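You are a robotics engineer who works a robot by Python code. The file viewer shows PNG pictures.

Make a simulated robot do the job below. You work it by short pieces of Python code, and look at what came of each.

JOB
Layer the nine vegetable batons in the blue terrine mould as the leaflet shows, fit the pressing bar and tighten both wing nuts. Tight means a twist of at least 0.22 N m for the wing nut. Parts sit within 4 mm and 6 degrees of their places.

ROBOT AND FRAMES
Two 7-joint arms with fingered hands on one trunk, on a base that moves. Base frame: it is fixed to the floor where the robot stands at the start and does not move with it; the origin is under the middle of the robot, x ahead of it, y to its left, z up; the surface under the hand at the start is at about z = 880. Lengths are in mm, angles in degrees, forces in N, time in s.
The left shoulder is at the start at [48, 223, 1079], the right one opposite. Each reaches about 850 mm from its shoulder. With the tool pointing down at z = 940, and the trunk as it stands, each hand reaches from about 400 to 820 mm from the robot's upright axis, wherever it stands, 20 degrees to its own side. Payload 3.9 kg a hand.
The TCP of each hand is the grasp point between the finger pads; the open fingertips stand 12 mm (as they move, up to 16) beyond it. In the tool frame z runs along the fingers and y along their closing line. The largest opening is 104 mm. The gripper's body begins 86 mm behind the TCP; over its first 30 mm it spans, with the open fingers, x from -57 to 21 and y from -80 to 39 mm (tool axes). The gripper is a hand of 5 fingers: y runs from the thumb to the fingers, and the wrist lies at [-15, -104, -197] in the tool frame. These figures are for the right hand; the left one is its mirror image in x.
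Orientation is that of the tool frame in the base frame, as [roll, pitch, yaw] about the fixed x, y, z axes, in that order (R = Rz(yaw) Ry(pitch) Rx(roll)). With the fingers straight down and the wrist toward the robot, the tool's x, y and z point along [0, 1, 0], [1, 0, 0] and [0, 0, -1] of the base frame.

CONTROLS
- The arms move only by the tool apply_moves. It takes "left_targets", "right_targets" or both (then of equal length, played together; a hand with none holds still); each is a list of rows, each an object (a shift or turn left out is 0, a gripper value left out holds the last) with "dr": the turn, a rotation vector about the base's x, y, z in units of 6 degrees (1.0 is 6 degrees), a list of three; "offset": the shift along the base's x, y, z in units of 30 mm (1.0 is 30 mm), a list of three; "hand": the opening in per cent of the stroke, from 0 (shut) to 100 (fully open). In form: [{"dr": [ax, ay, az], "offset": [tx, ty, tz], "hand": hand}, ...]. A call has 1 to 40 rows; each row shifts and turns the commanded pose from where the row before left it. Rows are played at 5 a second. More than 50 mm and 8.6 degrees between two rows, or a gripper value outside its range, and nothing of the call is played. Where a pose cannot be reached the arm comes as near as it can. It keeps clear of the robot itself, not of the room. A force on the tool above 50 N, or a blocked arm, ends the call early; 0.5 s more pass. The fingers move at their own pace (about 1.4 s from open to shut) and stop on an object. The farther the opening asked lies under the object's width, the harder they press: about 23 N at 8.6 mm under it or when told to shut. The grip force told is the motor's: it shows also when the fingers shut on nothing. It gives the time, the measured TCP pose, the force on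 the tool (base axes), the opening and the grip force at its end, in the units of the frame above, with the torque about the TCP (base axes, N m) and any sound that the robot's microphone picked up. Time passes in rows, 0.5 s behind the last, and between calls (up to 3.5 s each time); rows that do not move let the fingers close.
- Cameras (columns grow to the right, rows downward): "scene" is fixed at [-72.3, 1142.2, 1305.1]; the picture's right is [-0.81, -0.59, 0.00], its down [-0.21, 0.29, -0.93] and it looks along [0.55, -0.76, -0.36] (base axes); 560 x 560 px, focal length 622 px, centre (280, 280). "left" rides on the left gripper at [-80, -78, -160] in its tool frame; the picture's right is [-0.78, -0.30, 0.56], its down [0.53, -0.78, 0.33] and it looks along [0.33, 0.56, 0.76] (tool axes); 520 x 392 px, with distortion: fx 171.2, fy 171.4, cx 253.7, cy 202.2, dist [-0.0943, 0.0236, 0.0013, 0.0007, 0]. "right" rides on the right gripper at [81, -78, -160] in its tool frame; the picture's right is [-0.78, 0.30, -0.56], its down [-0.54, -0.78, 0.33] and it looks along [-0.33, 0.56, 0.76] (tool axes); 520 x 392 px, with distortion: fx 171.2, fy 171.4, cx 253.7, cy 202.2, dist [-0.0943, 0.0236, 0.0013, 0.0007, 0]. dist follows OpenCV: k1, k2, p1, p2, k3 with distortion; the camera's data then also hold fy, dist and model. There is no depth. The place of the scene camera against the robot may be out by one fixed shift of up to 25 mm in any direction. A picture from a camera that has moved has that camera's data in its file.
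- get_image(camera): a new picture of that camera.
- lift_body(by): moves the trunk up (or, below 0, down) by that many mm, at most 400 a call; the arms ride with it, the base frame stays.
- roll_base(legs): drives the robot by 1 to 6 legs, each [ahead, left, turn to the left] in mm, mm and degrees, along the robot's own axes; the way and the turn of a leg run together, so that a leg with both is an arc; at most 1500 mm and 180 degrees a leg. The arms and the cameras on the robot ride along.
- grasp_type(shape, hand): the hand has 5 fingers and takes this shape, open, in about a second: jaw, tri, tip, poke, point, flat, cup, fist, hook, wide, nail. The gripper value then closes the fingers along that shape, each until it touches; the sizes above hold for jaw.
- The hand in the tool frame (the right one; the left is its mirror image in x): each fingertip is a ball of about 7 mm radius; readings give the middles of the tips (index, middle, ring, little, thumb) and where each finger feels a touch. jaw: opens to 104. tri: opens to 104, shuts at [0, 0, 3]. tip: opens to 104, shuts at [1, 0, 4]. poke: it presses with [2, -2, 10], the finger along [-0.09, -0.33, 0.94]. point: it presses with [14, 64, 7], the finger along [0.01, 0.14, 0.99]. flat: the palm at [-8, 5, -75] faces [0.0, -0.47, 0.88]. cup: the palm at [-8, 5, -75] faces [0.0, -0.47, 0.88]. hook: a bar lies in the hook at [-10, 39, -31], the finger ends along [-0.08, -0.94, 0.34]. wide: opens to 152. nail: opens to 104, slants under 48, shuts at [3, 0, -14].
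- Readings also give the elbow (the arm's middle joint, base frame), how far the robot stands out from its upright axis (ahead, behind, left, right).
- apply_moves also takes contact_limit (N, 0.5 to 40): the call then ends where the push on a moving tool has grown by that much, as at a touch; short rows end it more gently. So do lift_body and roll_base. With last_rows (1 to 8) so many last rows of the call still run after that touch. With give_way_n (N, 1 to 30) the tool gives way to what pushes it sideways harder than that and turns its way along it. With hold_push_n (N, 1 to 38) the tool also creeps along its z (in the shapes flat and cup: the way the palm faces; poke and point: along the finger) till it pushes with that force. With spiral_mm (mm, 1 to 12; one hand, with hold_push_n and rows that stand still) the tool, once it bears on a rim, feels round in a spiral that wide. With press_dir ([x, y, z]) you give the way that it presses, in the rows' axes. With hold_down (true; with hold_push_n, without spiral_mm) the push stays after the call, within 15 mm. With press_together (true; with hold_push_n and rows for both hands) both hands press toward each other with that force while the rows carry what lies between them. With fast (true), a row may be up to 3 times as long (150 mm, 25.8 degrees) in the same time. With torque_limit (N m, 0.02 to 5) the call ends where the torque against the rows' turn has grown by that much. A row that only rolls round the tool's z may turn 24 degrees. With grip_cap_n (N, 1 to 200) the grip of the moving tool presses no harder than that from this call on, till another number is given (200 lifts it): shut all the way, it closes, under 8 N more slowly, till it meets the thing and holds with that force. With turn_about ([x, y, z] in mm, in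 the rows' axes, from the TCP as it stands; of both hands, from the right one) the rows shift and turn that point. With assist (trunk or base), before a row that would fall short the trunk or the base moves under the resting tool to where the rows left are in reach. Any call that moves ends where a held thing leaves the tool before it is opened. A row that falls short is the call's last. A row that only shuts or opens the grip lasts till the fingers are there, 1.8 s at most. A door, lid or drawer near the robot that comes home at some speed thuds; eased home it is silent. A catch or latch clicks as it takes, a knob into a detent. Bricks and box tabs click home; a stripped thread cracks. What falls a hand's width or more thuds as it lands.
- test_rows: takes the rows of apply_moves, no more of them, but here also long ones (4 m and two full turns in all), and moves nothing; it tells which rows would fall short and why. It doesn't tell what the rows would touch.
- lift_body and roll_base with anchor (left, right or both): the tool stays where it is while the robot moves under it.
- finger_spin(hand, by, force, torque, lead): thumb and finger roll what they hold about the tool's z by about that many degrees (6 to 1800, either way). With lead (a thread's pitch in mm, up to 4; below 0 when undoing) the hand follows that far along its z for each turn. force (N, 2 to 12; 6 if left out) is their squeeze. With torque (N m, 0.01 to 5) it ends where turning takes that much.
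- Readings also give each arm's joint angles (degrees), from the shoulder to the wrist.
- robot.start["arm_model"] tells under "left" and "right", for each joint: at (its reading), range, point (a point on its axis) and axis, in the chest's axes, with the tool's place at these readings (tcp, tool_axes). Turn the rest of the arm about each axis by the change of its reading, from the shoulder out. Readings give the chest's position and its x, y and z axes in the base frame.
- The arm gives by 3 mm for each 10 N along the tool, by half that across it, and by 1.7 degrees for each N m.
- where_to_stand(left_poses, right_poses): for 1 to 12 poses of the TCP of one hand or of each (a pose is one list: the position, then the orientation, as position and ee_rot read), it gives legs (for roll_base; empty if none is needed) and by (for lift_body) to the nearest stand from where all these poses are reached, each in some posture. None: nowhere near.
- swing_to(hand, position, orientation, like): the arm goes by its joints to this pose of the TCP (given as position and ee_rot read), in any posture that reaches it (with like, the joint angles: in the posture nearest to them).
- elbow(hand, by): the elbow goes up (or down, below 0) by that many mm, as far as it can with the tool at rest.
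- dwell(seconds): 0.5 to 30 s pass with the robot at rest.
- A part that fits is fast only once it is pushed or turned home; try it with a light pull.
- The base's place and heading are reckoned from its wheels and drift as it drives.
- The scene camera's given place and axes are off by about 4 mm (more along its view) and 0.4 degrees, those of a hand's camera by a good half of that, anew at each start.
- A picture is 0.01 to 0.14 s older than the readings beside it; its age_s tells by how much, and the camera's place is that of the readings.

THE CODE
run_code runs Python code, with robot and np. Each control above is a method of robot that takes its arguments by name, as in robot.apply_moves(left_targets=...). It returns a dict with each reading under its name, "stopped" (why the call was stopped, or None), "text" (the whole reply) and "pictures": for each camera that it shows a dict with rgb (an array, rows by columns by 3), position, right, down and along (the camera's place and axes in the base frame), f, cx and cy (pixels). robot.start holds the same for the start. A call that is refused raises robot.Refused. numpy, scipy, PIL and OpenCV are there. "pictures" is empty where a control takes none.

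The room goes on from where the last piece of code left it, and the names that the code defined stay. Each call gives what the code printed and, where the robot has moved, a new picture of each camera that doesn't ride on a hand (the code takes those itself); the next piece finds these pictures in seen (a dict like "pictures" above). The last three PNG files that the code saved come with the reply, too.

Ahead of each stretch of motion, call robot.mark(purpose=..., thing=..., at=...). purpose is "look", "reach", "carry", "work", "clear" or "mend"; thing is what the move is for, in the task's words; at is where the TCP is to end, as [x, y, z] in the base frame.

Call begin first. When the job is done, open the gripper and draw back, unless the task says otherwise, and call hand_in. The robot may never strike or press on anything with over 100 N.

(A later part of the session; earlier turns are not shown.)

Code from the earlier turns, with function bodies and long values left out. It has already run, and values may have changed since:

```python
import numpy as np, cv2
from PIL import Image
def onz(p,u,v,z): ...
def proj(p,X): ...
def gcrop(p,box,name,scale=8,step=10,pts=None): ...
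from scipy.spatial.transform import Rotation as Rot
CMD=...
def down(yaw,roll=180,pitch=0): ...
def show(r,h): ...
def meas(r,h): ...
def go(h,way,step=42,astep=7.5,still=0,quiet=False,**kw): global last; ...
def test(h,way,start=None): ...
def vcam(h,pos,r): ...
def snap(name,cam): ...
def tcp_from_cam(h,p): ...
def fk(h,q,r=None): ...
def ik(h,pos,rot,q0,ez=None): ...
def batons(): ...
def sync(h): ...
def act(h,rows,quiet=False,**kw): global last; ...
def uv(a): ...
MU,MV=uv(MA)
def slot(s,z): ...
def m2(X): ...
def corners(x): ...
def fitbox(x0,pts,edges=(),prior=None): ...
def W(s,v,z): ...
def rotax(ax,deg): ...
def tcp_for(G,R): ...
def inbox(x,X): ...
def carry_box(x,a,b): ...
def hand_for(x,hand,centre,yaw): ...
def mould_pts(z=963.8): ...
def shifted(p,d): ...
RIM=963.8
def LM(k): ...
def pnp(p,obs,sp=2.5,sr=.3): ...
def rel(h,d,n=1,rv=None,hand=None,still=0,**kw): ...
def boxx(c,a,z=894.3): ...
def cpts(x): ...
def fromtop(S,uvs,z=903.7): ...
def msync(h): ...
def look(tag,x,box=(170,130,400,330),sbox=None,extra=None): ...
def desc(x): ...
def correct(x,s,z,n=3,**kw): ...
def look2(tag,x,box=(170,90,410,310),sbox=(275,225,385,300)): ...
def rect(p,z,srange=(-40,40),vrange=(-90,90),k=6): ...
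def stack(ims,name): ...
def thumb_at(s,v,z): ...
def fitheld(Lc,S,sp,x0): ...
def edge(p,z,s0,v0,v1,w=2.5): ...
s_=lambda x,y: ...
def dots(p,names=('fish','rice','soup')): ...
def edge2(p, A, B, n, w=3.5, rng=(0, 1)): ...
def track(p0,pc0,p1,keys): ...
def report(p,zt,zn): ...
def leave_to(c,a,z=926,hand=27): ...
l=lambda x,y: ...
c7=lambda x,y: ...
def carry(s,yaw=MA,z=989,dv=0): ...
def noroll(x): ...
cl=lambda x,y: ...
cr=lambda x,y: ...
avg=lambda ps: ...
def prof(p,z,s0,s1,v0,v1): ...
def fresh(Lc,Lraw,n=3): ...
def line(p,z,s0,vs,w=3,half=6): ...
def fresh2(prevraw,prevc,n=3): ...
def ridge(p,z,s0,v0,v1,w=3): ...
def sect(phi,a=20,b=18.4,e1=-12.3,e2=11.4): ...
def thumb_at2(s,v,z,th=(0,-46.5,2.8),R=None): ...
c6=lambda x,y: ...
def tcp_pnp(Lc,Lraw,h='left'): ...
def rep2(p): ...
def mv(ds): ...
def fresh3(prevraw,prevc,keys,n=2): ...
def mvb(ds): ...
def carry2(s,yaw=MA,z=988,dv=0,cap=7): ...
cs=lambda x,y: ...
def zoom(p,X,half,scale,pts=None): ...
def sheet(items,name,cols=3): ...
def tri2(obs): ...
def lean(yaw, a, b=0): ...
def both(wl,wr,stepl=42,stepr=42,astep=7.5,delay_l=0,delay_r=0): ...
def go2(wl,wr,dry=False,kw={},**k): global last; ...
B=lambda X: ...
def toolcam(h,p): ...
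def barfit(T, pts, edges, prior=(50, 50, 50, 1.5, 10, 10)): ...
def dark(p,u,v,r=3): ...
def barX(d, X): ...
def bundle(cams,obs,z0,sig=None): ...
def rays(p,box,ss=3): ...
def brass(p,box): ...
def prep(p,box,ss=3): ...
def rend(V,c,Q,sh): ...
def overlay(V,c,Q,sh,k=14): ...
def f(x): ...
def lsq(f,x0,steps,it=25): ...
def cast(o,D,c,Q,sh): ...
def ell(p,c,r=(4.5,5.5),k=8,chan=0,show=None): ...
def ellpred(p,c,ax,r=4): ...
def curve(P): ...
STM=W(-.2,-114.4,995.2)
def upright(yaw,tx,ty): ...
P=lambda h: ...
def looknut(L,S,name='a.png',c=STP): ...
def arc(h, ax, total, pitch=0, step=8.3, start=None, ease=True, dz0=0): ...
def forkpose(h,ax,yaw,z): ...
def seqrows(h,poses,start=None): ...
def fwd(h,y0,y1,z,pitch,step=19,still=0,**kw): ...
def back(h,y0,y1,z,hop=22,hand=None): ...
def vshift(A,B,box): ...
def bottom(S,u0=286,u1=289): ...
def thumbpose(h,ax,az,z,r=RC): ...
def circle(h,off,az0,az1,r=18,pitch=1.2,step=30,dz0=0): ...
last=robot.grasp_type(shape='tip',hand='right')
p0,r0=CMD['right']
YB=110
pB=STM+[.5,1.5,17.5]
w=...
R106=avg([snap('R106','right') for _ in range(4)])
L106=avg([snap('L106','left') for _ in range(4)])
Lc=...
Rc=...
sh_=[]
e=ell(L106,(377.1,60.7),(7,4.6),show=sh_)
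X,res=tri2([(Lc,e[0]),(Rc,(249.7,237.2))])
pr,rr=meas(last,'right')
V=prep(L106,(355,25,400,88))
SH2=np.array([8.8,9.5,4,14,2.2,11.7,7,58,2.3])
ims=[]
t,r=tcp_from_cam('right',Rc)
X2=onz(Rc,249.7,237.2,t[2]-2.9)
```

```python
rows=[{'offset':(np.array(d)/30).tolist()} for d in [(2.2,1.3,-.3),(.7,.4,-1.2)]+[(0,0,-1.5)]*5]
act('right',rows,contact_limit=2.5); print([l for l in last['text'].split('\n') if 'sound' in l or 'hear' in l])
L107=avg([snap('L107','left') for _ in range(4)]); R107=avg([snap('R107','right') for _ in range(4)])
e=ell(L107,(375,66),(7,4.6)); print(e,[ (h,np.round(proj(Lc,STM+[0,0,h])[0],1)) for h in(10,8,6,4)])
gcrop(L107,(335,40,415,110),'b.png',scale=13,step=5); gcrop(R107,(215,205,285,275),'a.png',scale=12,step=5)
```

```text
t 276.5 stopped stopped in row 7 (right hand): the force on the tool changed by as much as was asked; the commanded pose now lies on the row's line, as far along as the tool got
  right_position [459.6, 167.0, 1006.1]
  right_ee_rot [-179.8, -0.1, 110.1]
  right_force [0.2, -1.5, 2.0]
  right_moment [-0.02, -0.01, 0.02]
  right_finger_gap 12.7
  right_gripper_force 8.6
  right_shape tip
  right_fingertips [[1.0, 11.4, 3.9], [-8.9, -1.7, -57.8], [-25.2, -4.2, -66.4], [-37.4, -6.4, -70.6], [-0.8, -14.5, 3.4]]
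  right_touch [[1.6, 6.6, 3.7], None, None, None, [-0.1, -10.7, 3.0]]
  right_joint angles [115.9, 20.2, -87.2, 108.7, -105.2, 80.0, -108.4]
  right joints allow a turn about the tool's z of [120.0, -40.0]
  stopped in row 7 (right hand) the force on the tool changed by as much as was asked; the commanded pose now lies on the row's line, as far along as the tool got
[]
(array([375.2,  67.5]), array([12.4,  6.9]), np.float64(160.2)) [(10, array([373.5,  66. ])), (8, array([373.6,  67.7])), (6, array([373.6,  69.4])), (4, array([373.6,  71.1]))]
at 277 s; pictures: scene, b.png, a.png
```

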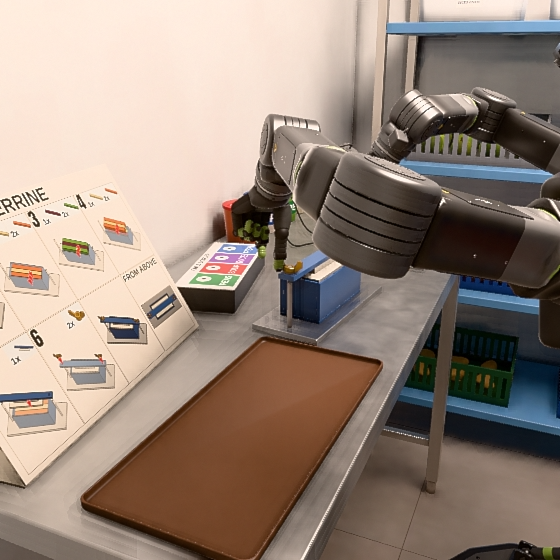

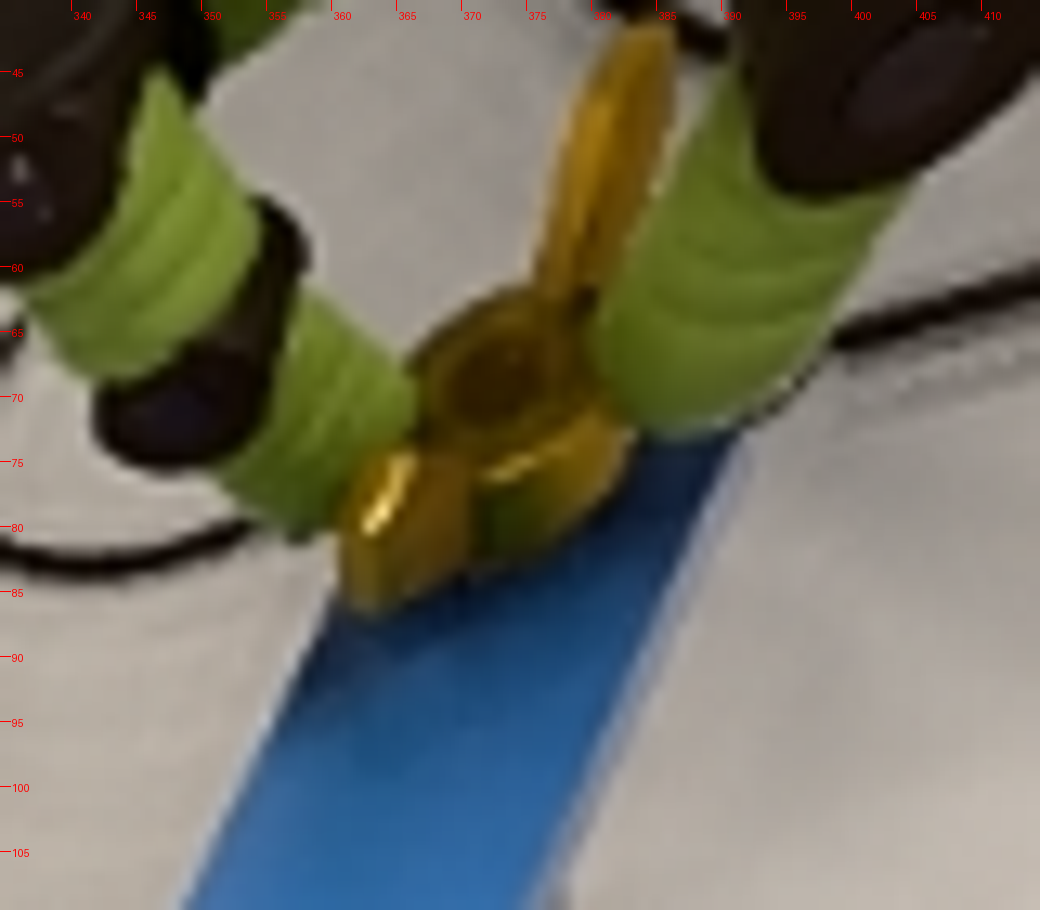

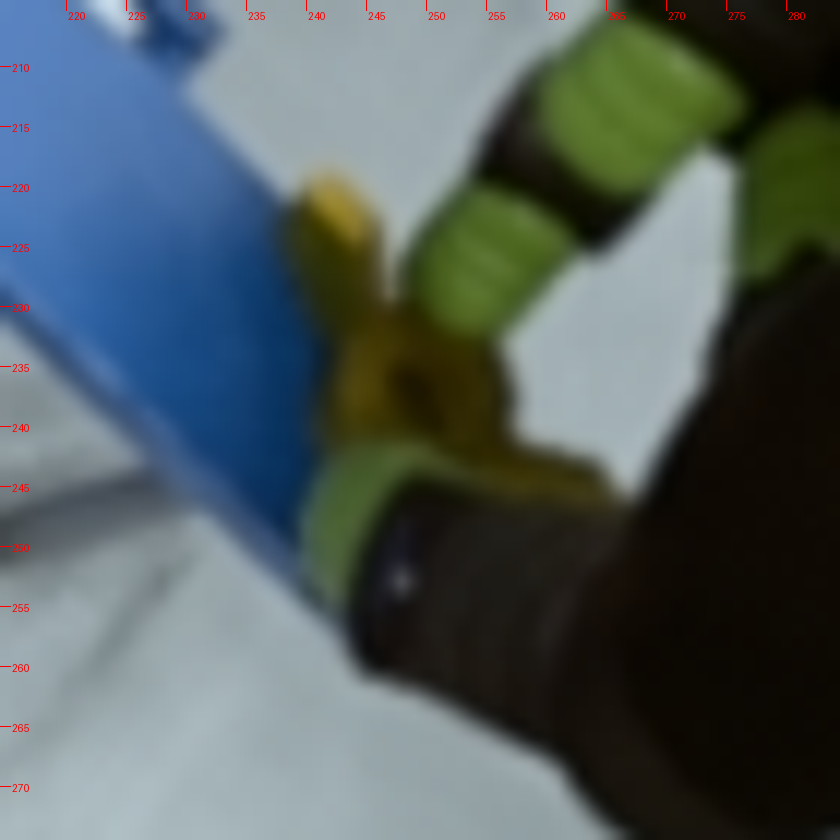

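```python
gcrop(R107,(185,195,245,260),'c.png',scale=12,step=5)
Rc7=pnp(R107,[('soup',dark(R107,236,120.5,2)),('rice',dark(R107,258.5,137,2)),('fish',dark(R107,278,152.5,2))]+[((-.2,-114.4,891),(212.8,249.2)),((37,-83,RIM),(233,207))])
X,res=tri2([(Lc,(372.9,68.8)),(Rc7,(249.6,237.2))]); print(X-STM,res)
V=prep(dict(L107,rgb=np.clip(L107['rgb']*1.4,0,255).astype(np.uint8)),(352,35,397,92)); V['p']=Lc; V2=prep(dict(R107,rgb=np.clip(R107['rgb']*1.8,0,255).astype(np.uint8)),(230,212,275,258)); V2['p']=Rc7; ims=[];im2=[]
for ts,tv in[(0,10),(0,18),(-5,25)]:
    Q=Rot.from_rotvec(np.radians(ts)*MV-np.radians(tv)*MU)*Rot.from_euler('z',80,degrees=True); ims.append(overlay(V,X,Q,SH2,10)); im2.append(overlay(V2,X,Q,SH2,10))
sheet(ims+im2,'a.png',3)
```

```text
pnp [ 1.5 -1.7 -2.1] [-0.1  0.1  0.2] res [-0.2 -0.1  0.   0.1 -0.2  0.2  0.4 -0.2 -0.   0.2]
[0.4 0.4 7.1] [ 0.1  0.   0.1 -0.1]
at 277 s; pictures: c.png, a.png
```

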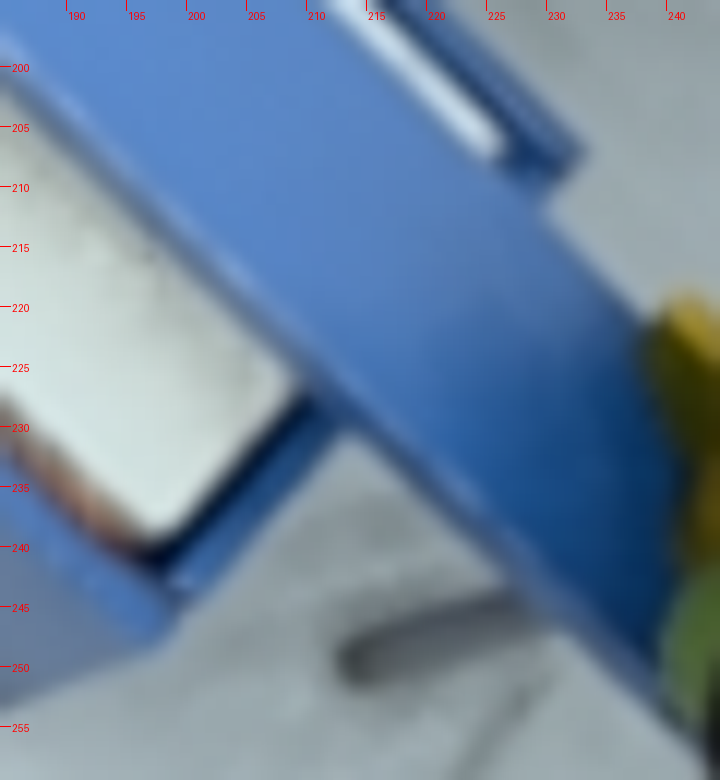

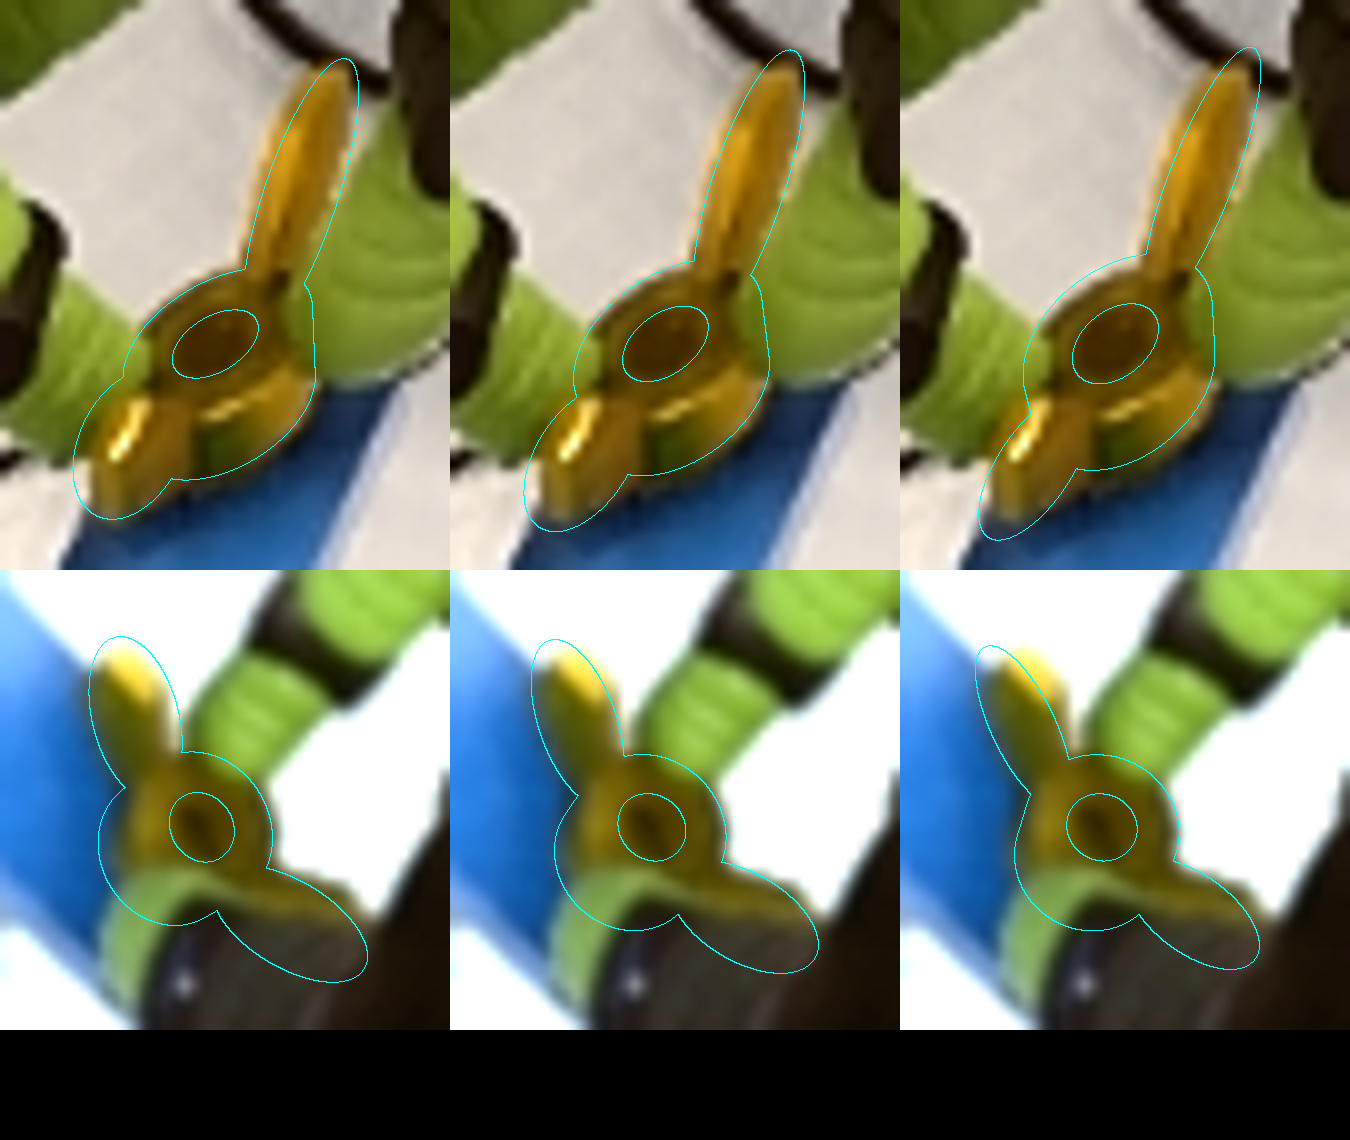

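```python
robot.mark(purpose='mend',thing='wing nut',at=[460,164.5,1005.5])
d=-2.6*uv(105)[1]
act('right',[{'offset':(d/2/30).tolist()},{'offset':((d/2+[0,0,-.3])/30).tolist()},{'offset':[0,0,0]},{'offset':[0,0,0]}],contact_limit=6); print([l for l in last['text'].split('\n') if 'sound' in l or 'hear' in l])
L108=avg([snap('L108','left') for _ in range(4)]); R108=avg([snap('R108','right') for _ in range(4)])
br=lambda p,k:dict(p,rgb=np.clip(p['rgb']*k,0,255).astype(np.uint8))
gcrop(br(L108,1.4),(335,40,415,110),'b.png',scale=13,step=5); gcrop(br(R108,1.6),(205,205,285,275),'a.png',scale=12,step=5)
```

```text
t 277.7 stopped None
  right_position [461.1, 165.1, 1005.1]
  right_ee_rot [-179.8, -0.1, 110.1]
  right_force [0.5, 0.2, -0.2]
  right_mean force [-0.08, -0.47, -0.19]
  right_moment [-0.01, -0.01, 0.0]
  right_finger_gap 12.7
  right_gripper_force 9.0
  right_shape tip
  right_fingertips [[1.0, 11.4, 3.9], [-8.9, -1.7, -57.8], [-25.2, -4.2, -66.4], [-37.4, -6.4, -70.6], [1.4, -14.6, 3.8]]
  right_touch [[0.2, 7.3, 4.2], None, None, None, [-0.5, -10.0, 3.2]]
  right_joint angles [115.8, 20.6, -87.2, 109.0, -105.2, 80.0, -108.6]
  right joints allow a turn about the tool's z of [130.0, -40.0]
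[]
at 278 s; pictures: scene, b.png, a.png
```

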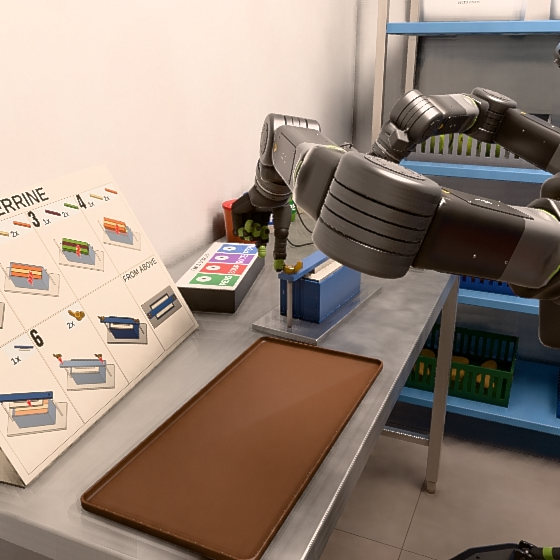

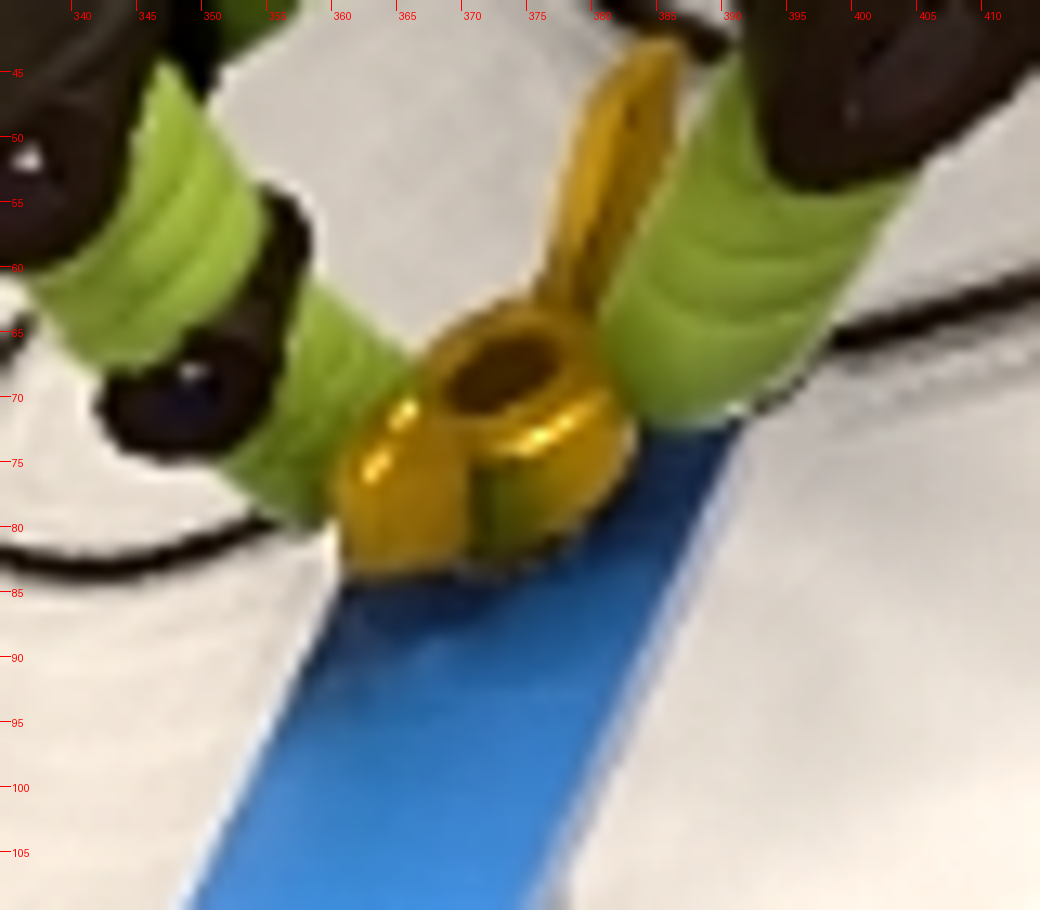

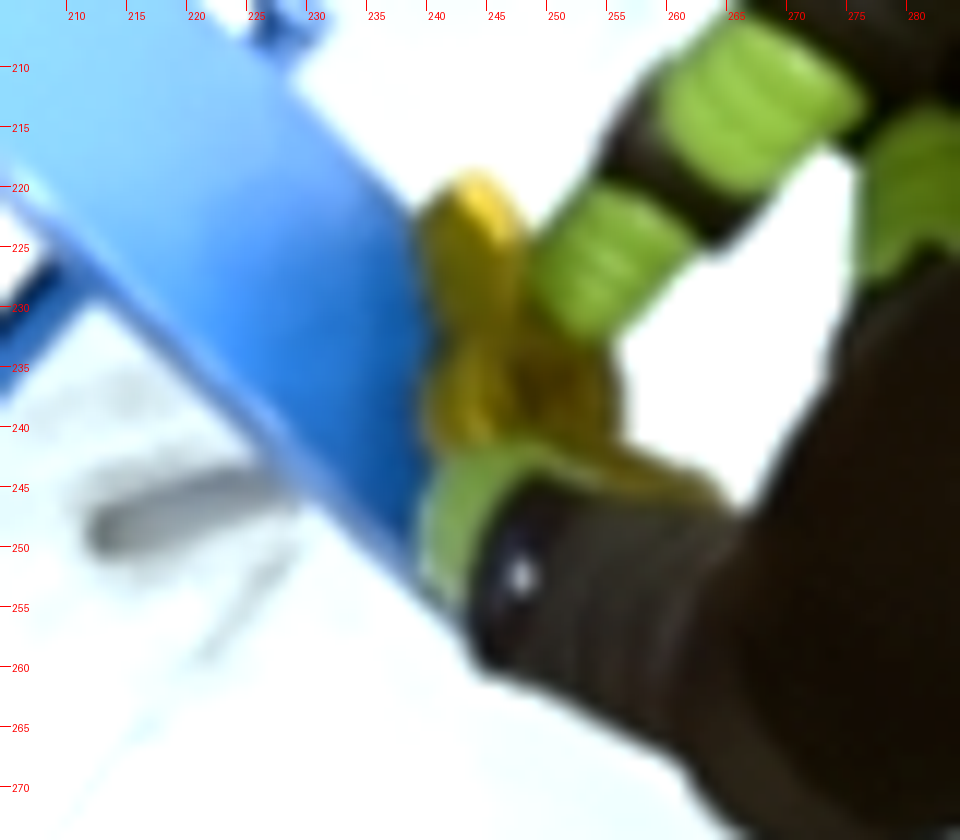

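```python
robot.mark(purpose='work',thing='wing nut',at=[461,164.5,1003])
d=-0.7*uv(105)[1]
act('right',[{'offset':((d+[0,0,-.6])/30).tolist()}]+[{'offset':[0,0,-.9/30]}]*3,contact_limit=3); print([l for l in last['text'].split('\n') if 'sound' in l or 'hear' in l])
L109=avg([snap('L109','left') for _ in range(4)]); R109=avg([snap('R109','right') for _ in range(4)])
gcrop(br(L109,1.4),(335,40,415,110),'b.png',scale=13,step=5); gcrop(br(R109,1.6),(205,205,285,275),'a.png',scale=12,step=5)
print(ell(L108,(373.4,68.2),(6.6,4.2)),ell(L109,(373.5,69.4),(6.6,4.2)),ellpred(Lc,STM+[0,0,6],[0,0,1]))
```

```text
t 278.9 stopped None
  right_position [463.0, 163.5, 1002.0]
  right_ee_rot [-179.8, -0.2, 110.1]
  right_force [-2.0, 0.5, 1.5]
  right_moment [-0.02, -0.01, 0.01]
  right_finger_gap 12.9
  right_gripper_force 9.0
  right_shape tip
  right_fingertips [[1.0, 11.4, 3.9], [-8.9, -1.7, -57.8], [-25.2, -4.2, -66.4], [-37.4, -6.4, -70.6], [1.4, -14.6, 3.8]]
  right_touch [[1.6, 7.2, 3.8], None, None, None, [1.0, -10.7, 3.6]]
  right_joint angles [115.5, 20.9, -87.5, 109.2, -105.7, 79.6, -108.6]
  right joints allow a turn about the tool's z of [130.0, -40.0]
[]
(array([373.1,  68.3]), array([9.5, 4.9]), np.float64(153.3)) (array([373.4,  69.6]), array([9.1, 4.7]), np.float64(155.6)) (array([9.3, 4.7]), np.float64(155.3))
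at 279 s; pictures: scene, b.png, a.png
```

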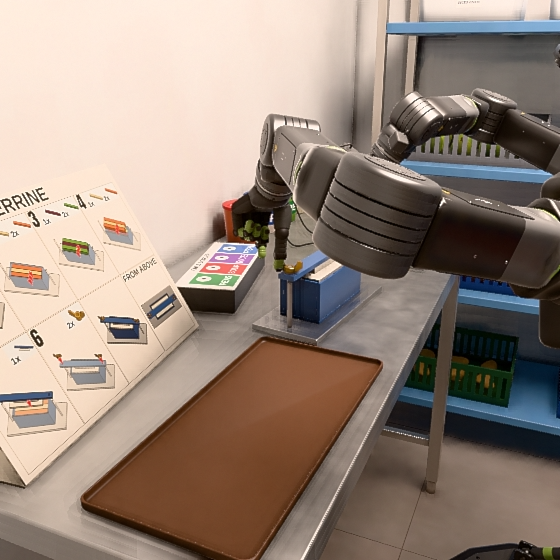

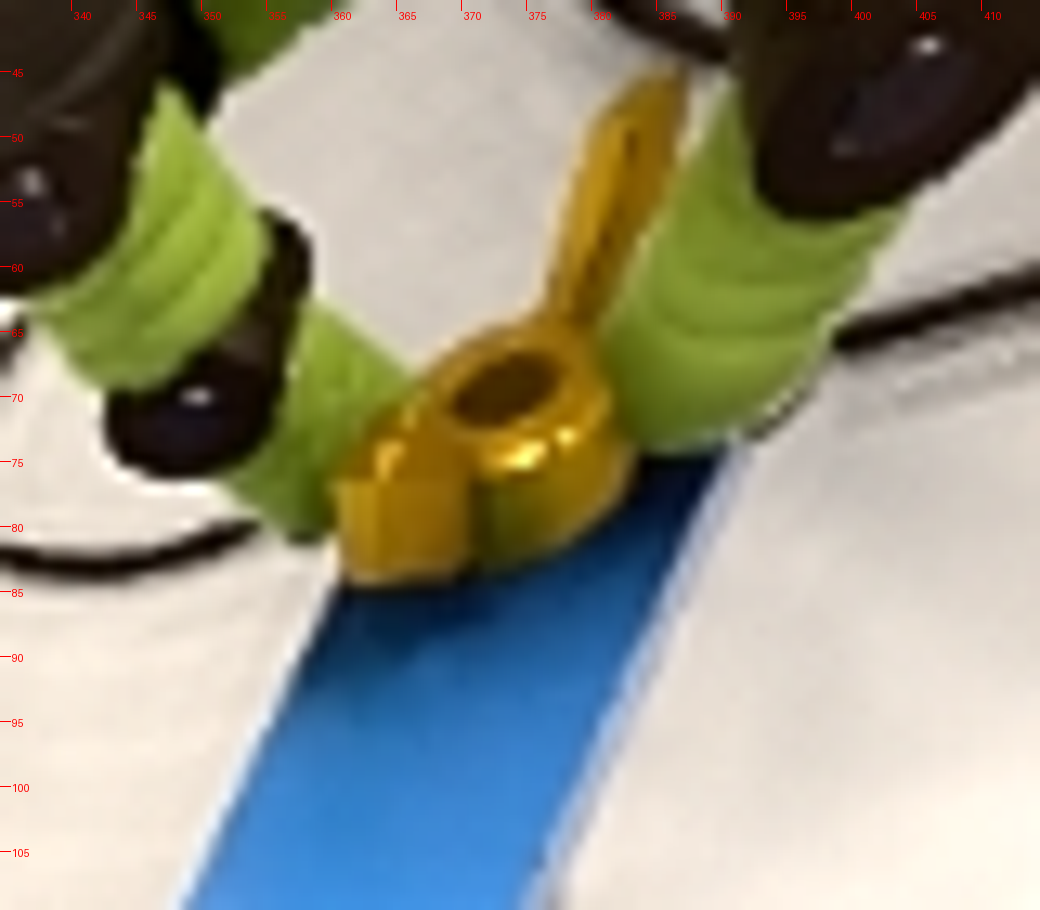

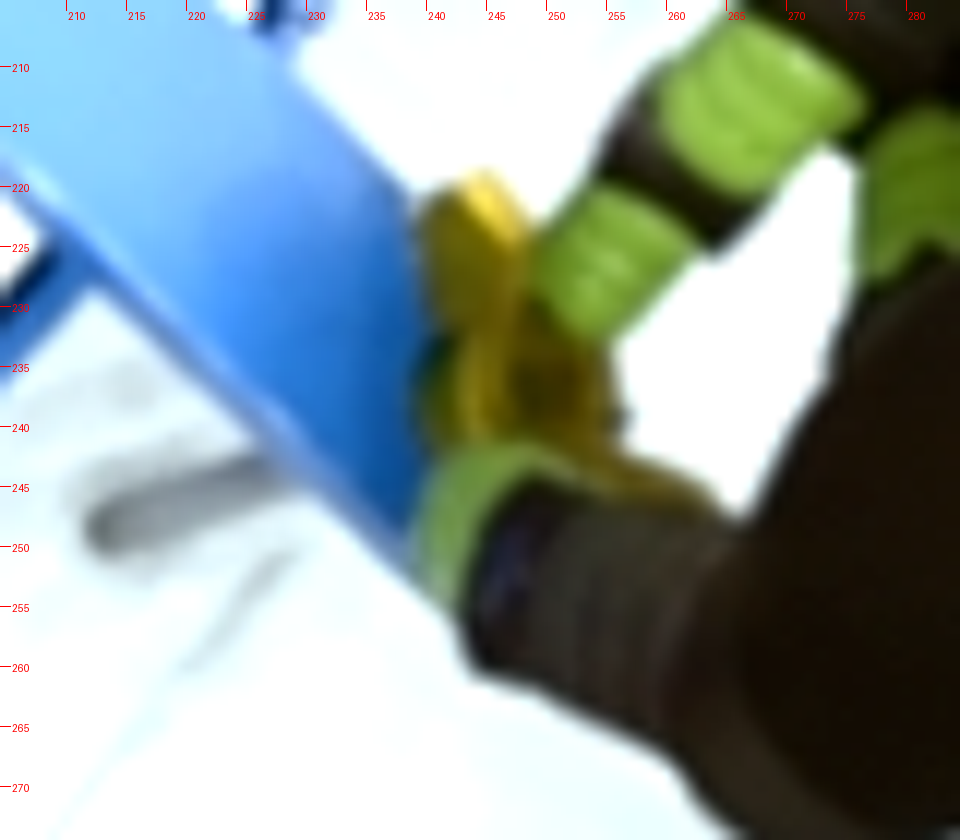

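```python
msync('right'); pr,rr=CMD['right']; AXM=pr+rr.apply([.5,-1.6,0])+[-.8,0,0]
rows=[{'offset':[-.8/30,0,0]}]+arc('right',AXM,-65,1.2,step=13,start=[pr+[-.8,0,0],rr])+[{'offset':[0,0,1.4/30]},{'offset':[0,0,1.4/30]},{'offset':[0,0,0]},{'offset':[0,0,0]}]
act('right',rows,contact_limit=9,torque_limit=.15); print([l for l in last['text'].split('\n') if 'sound' in l or 'hear' in l],last['right_elbow'])
L110=avg([snap('L110','left') for _ in range(4)]); R110=avg([snap('R110','right') for _ in range(4)])
gcrop(br(L110,1.4),(335,40,415,110),'b.png',scale=13,step=5); gcrop(br(R110,1.6),(205,205,285,275),'a.png',scale=12,step=5)
```

```text
t 281.1 stopped None
  right_position [460.0, 161.1, 1004.0]
  right_ee_rot [-179.9, 0.3, 44.8]
  right_force [-1.9, 2.3, -2.8]
  right_mean force [-1.16, 3.18, -2.33]
  right_moment [-0.01, -0.01, 0.04]
  right_finger_gap 11.5
  right_gripper_force 9.2
  right_shape tip
  right_fingertips [[2.2, 9.7, 3.8], [-8.9, -1.7, -57.8], [-25.2, -4.2, -66.4], [-37.4, -6.4, -70.6], [-0.6, -16.1, 3.5]]
  right_touch [[1.6, 5.8, 4.9], None, None, None, [0.1, -11.2, 3.6]]
  right_joint angles [128.9, 0.3, -102.0, 91.4, -86.5, 103.1, -51.0]
  right joints allow a turn about the tool's z of [70.0, -110.0]
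[] [327.4, -76.3, 1245.8]
at 281 s; pictures: scene, b.png, a.png
```

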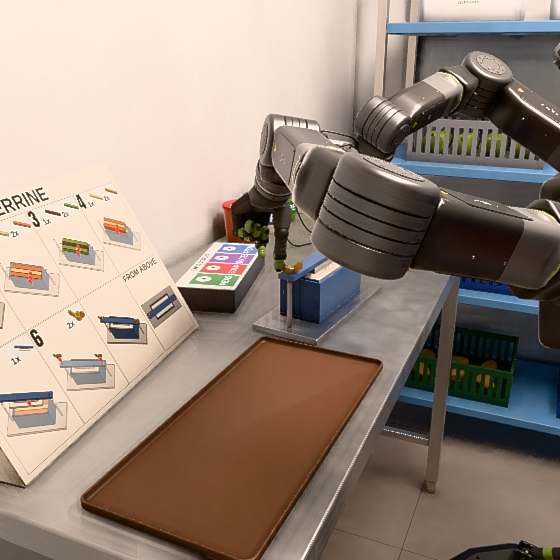

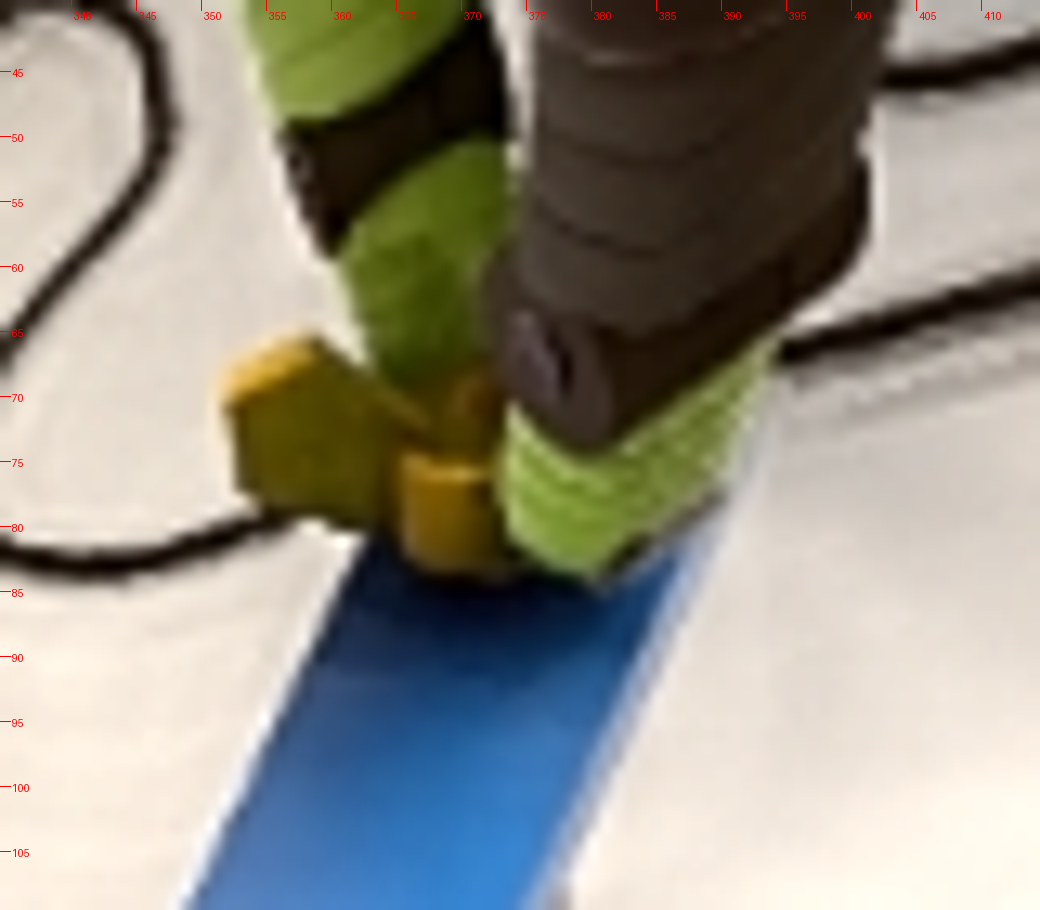

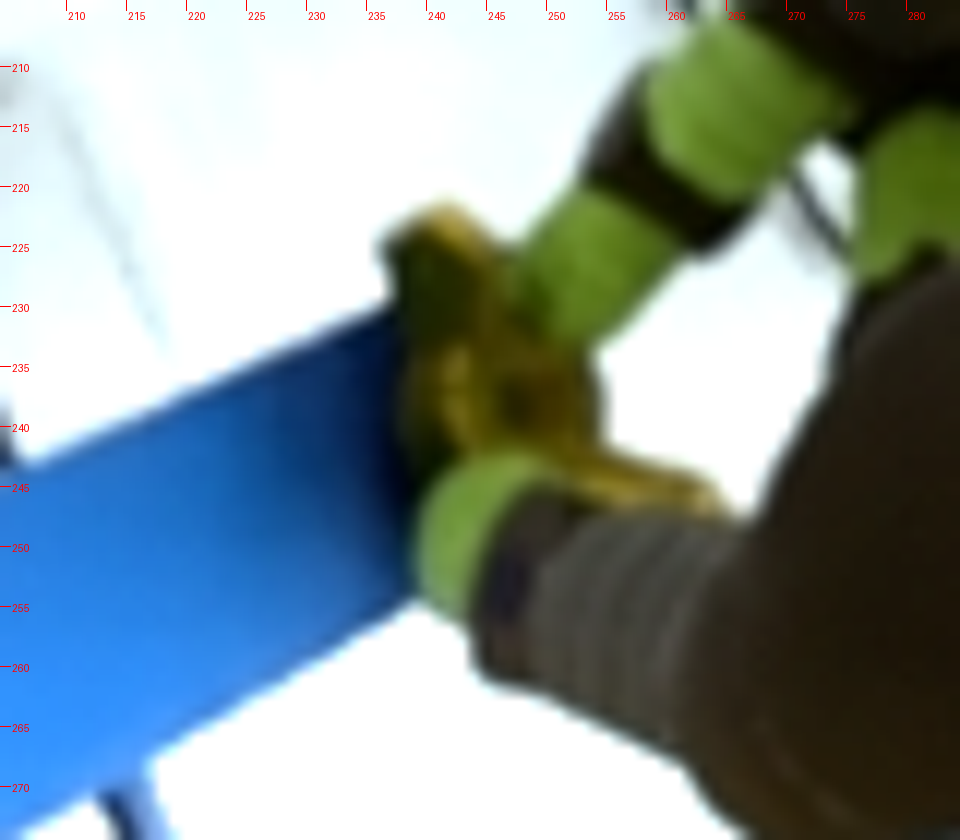

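```python
msync('right'); pr,rr=CMD['right']; CM=np.array([483.4,138.0,1009.0])
pa=lambda az,r:CM+[r*np.cos(np.radians(az)),r*np.sin(np.radians(az)),0]
rows,end=seqrows('right',[(pr+[-.5,1,0],rr,49),(pa(130,31)+[0,0,-2],rr),(pa(115,25),rr),(pa(95,21),rr),(pa(80,19),rr)])
act('right',rows,contact_limit=8)
L111=avg([snap('L111','left') for _ in range(4)]); R111=avg([snap('R111','right') for _ in range(4)])
gcrop(br(L111,1.4),(335,40,415,110),'b.png',scale=13,step=5); gcrop(br(R111,1.3),(195,205,285,295),'a.png',scale=11,step=5)
```

```text
t 283.0 stopped None
  right_position [487.1, 156.4, 1008.7]
  right_ee_rot [-180.0, 0.1, 45.1]
  right_force [0.4, 0.0, 0.3]
  right_moment [0.0, 0.01, -0.01]
  right_finger_gap 51.6
  right_gripper_force 0.1
  right_shape tip
  right_fingertips [[-0.2, 33.0, 3.6], [-9.0, -4.1, -47.0], [-24.8, -6.6, -55.8], [-35.9, -8.4, -62.5], [0.0, -33.8, 3.1]]
  right_joint angles [128.1, 0.4, -102.9, 86.6, -88.5, 102.2, -56.1]
  right joints allow a turn about the tool's z of [60.0, -110.0]
at 283 s; pictures: scene, b.png, a.png
```

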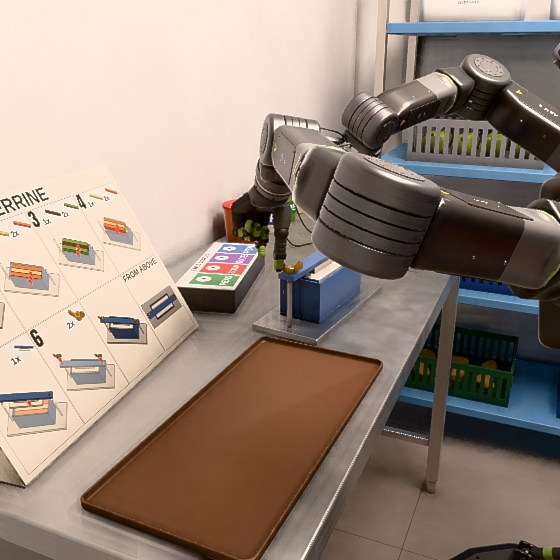

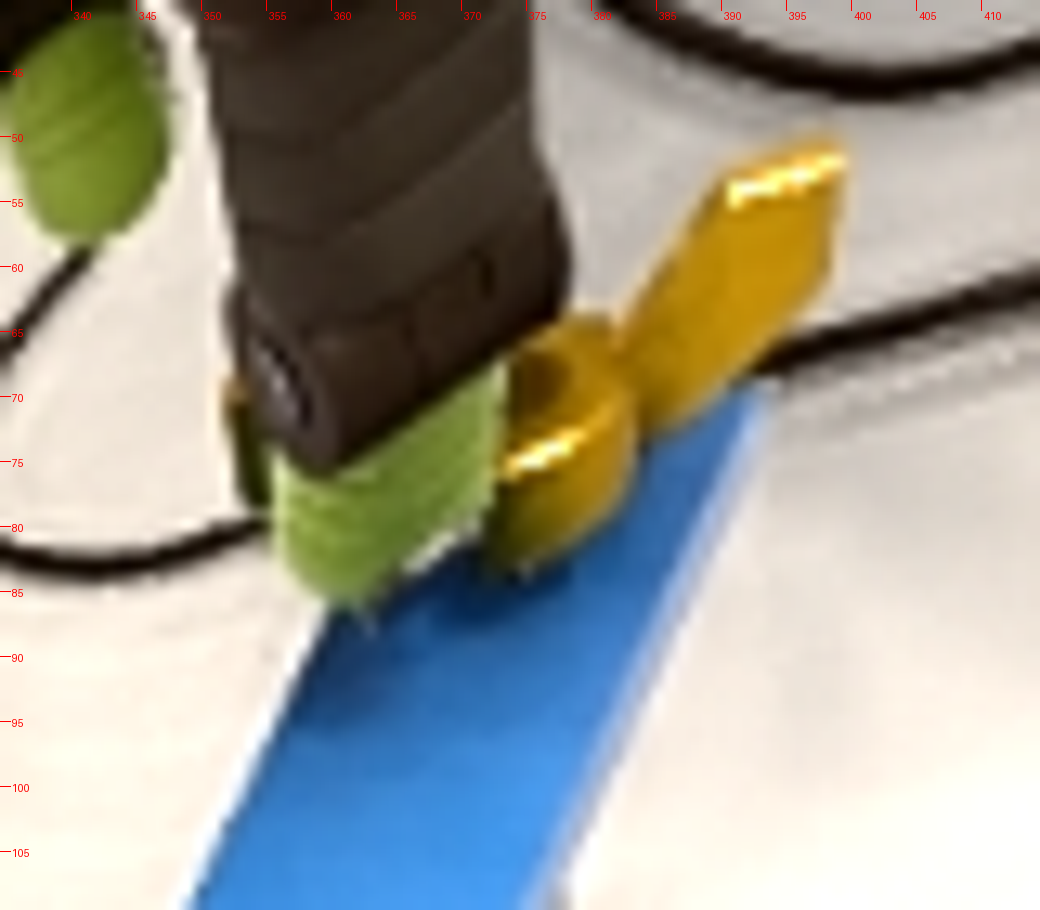

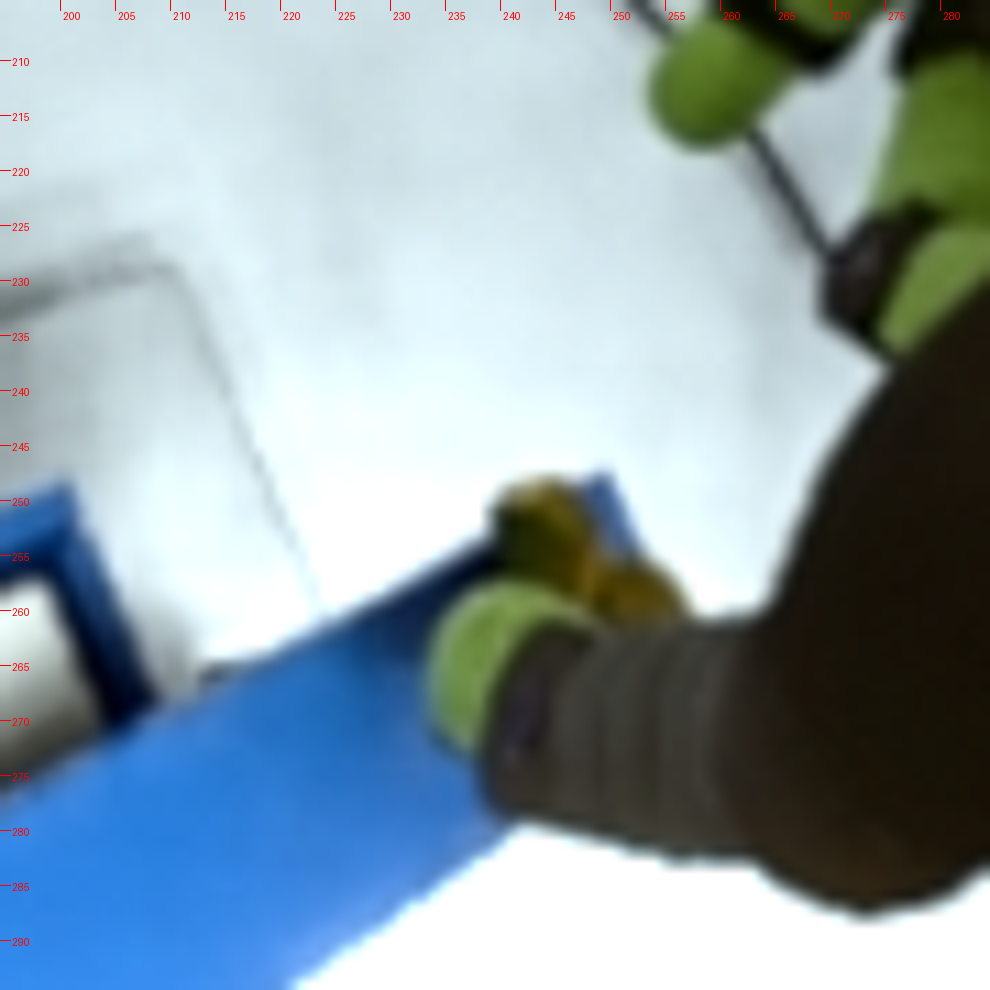

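```python
TR=toolcam('right',R111); rr=meas(last,'right')[1]
th=onz(TR,241.3,265.3,3.1)
for z in(6,7.5,9): print(z,rr.apply(th-onz(TR,250.5,262.8,z)))
for z in(1004,1005.5,1007): print(z,onz(Lc,364,76,z)-STM)
```

```text
6 [ 2.4 13.4  2.9]
7.5 [ 2.7 14.4  4.4]
9 [ 3.  15.3  5.9]
1004 [ 4.5 12.1  8.8]
1005.5 [ 3.6 13.8 10.3]
1007 [ 2.7 15.6 11.8]
at 283 s; pictures: none, as the robot has not moved
```

```python
off=np.array([3,15.3]); C0M=np.array(last['right_position'])-np.r_[off,0]; pol=lambda a,r:r*np.array([np.cos(np.radians(a)),np.sin(np.radians(a))])
act('right',circle('right',off,79,-281,r=18.5,step=30),contact_limit=7)
if last['stopped'] is None and np.linalg.norm(last['right_force'])<5:
    act('right',circle('right',pol(-281,18.5),-281,-1130,r=19,step=34))
d=np.array(last['right_position'])-C0M; print('thumb at',d,np.degrees(np.arctan2(d[1],d[0])),[l for l in last['text'].split('\n') if 'sound' in l or 'hear' in l])
L112=avg([snap('L112','left') for _ in range(4)]); R112=avg([snap('R112','right') for _ in range(4)])
gcrop(br(L112,1.4),(335,40,415,110),'b.png',scale=13,step=5); gcrop(br(R112,1.3),(195,205,295,305),'a.png',scale=10,step=5)
```

```text
t 288.1 stopped None
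  right_position [487.8, 160.9, 1009.4]
  right_ee_rot [-179.9, 0.0, 45.2]
  right_force [-1.9, 1.0, 0.6]
  right_moment [0.01, 0.01, 0.03]
  right_finger_gap 53.4
  right_gripper_force 0.2
  right_shape tip
  right_fingertips [[-0.2, 33.0, 3.6], [-9.0, -4.1, -47.0], [-24.8, -6.6, -55.8], [-35.9, -8.4, -62.5], [1.1, -35.4, 4.2]]
  right_touch [None, None, None, None, [2.0, -29.4, 2.7]]
  right_joint angles [127.8, -0.1, -102.5, 85.7, -88.7, 102.5, -56.5]
  right joints allow a turn about the tool's z of [50.0, -110.0]
t 293.6 stopped None
  right_position [498.8, 129.0, 1007.3]
  right_ee_rot [180.0, 0.0, 44.9]
  right_force [1.6, 1.0, -1.4]
  right_moment [-0.02, -0.03, -0.06]
  right_finger_gap 49.6
  right_gripper_force 0.1
  right_shape tip
  right_fingertips [[-0.2, 33.0, 3.6], [-9.0, -4.1, -47.0], [-24.8, -6.6, -55.8], [-35.9, -8.4, -62.5], [3.2, -28.7, 2.9]]
  right_touch [None, None, None, None, [-3.4, -35.0, 2.6]]
  right_joint angles [127.2, 5.3, -103.7, 89.7, -90.6, 101.3, -57.4]
  right joints allow a turn about the tool's z of [70.0, -100.0]
thumb at [ 14.7 -12.1  -1.4] -39.45879522196015 []
at 294 s; pictures: scene, b.png, a.png
```

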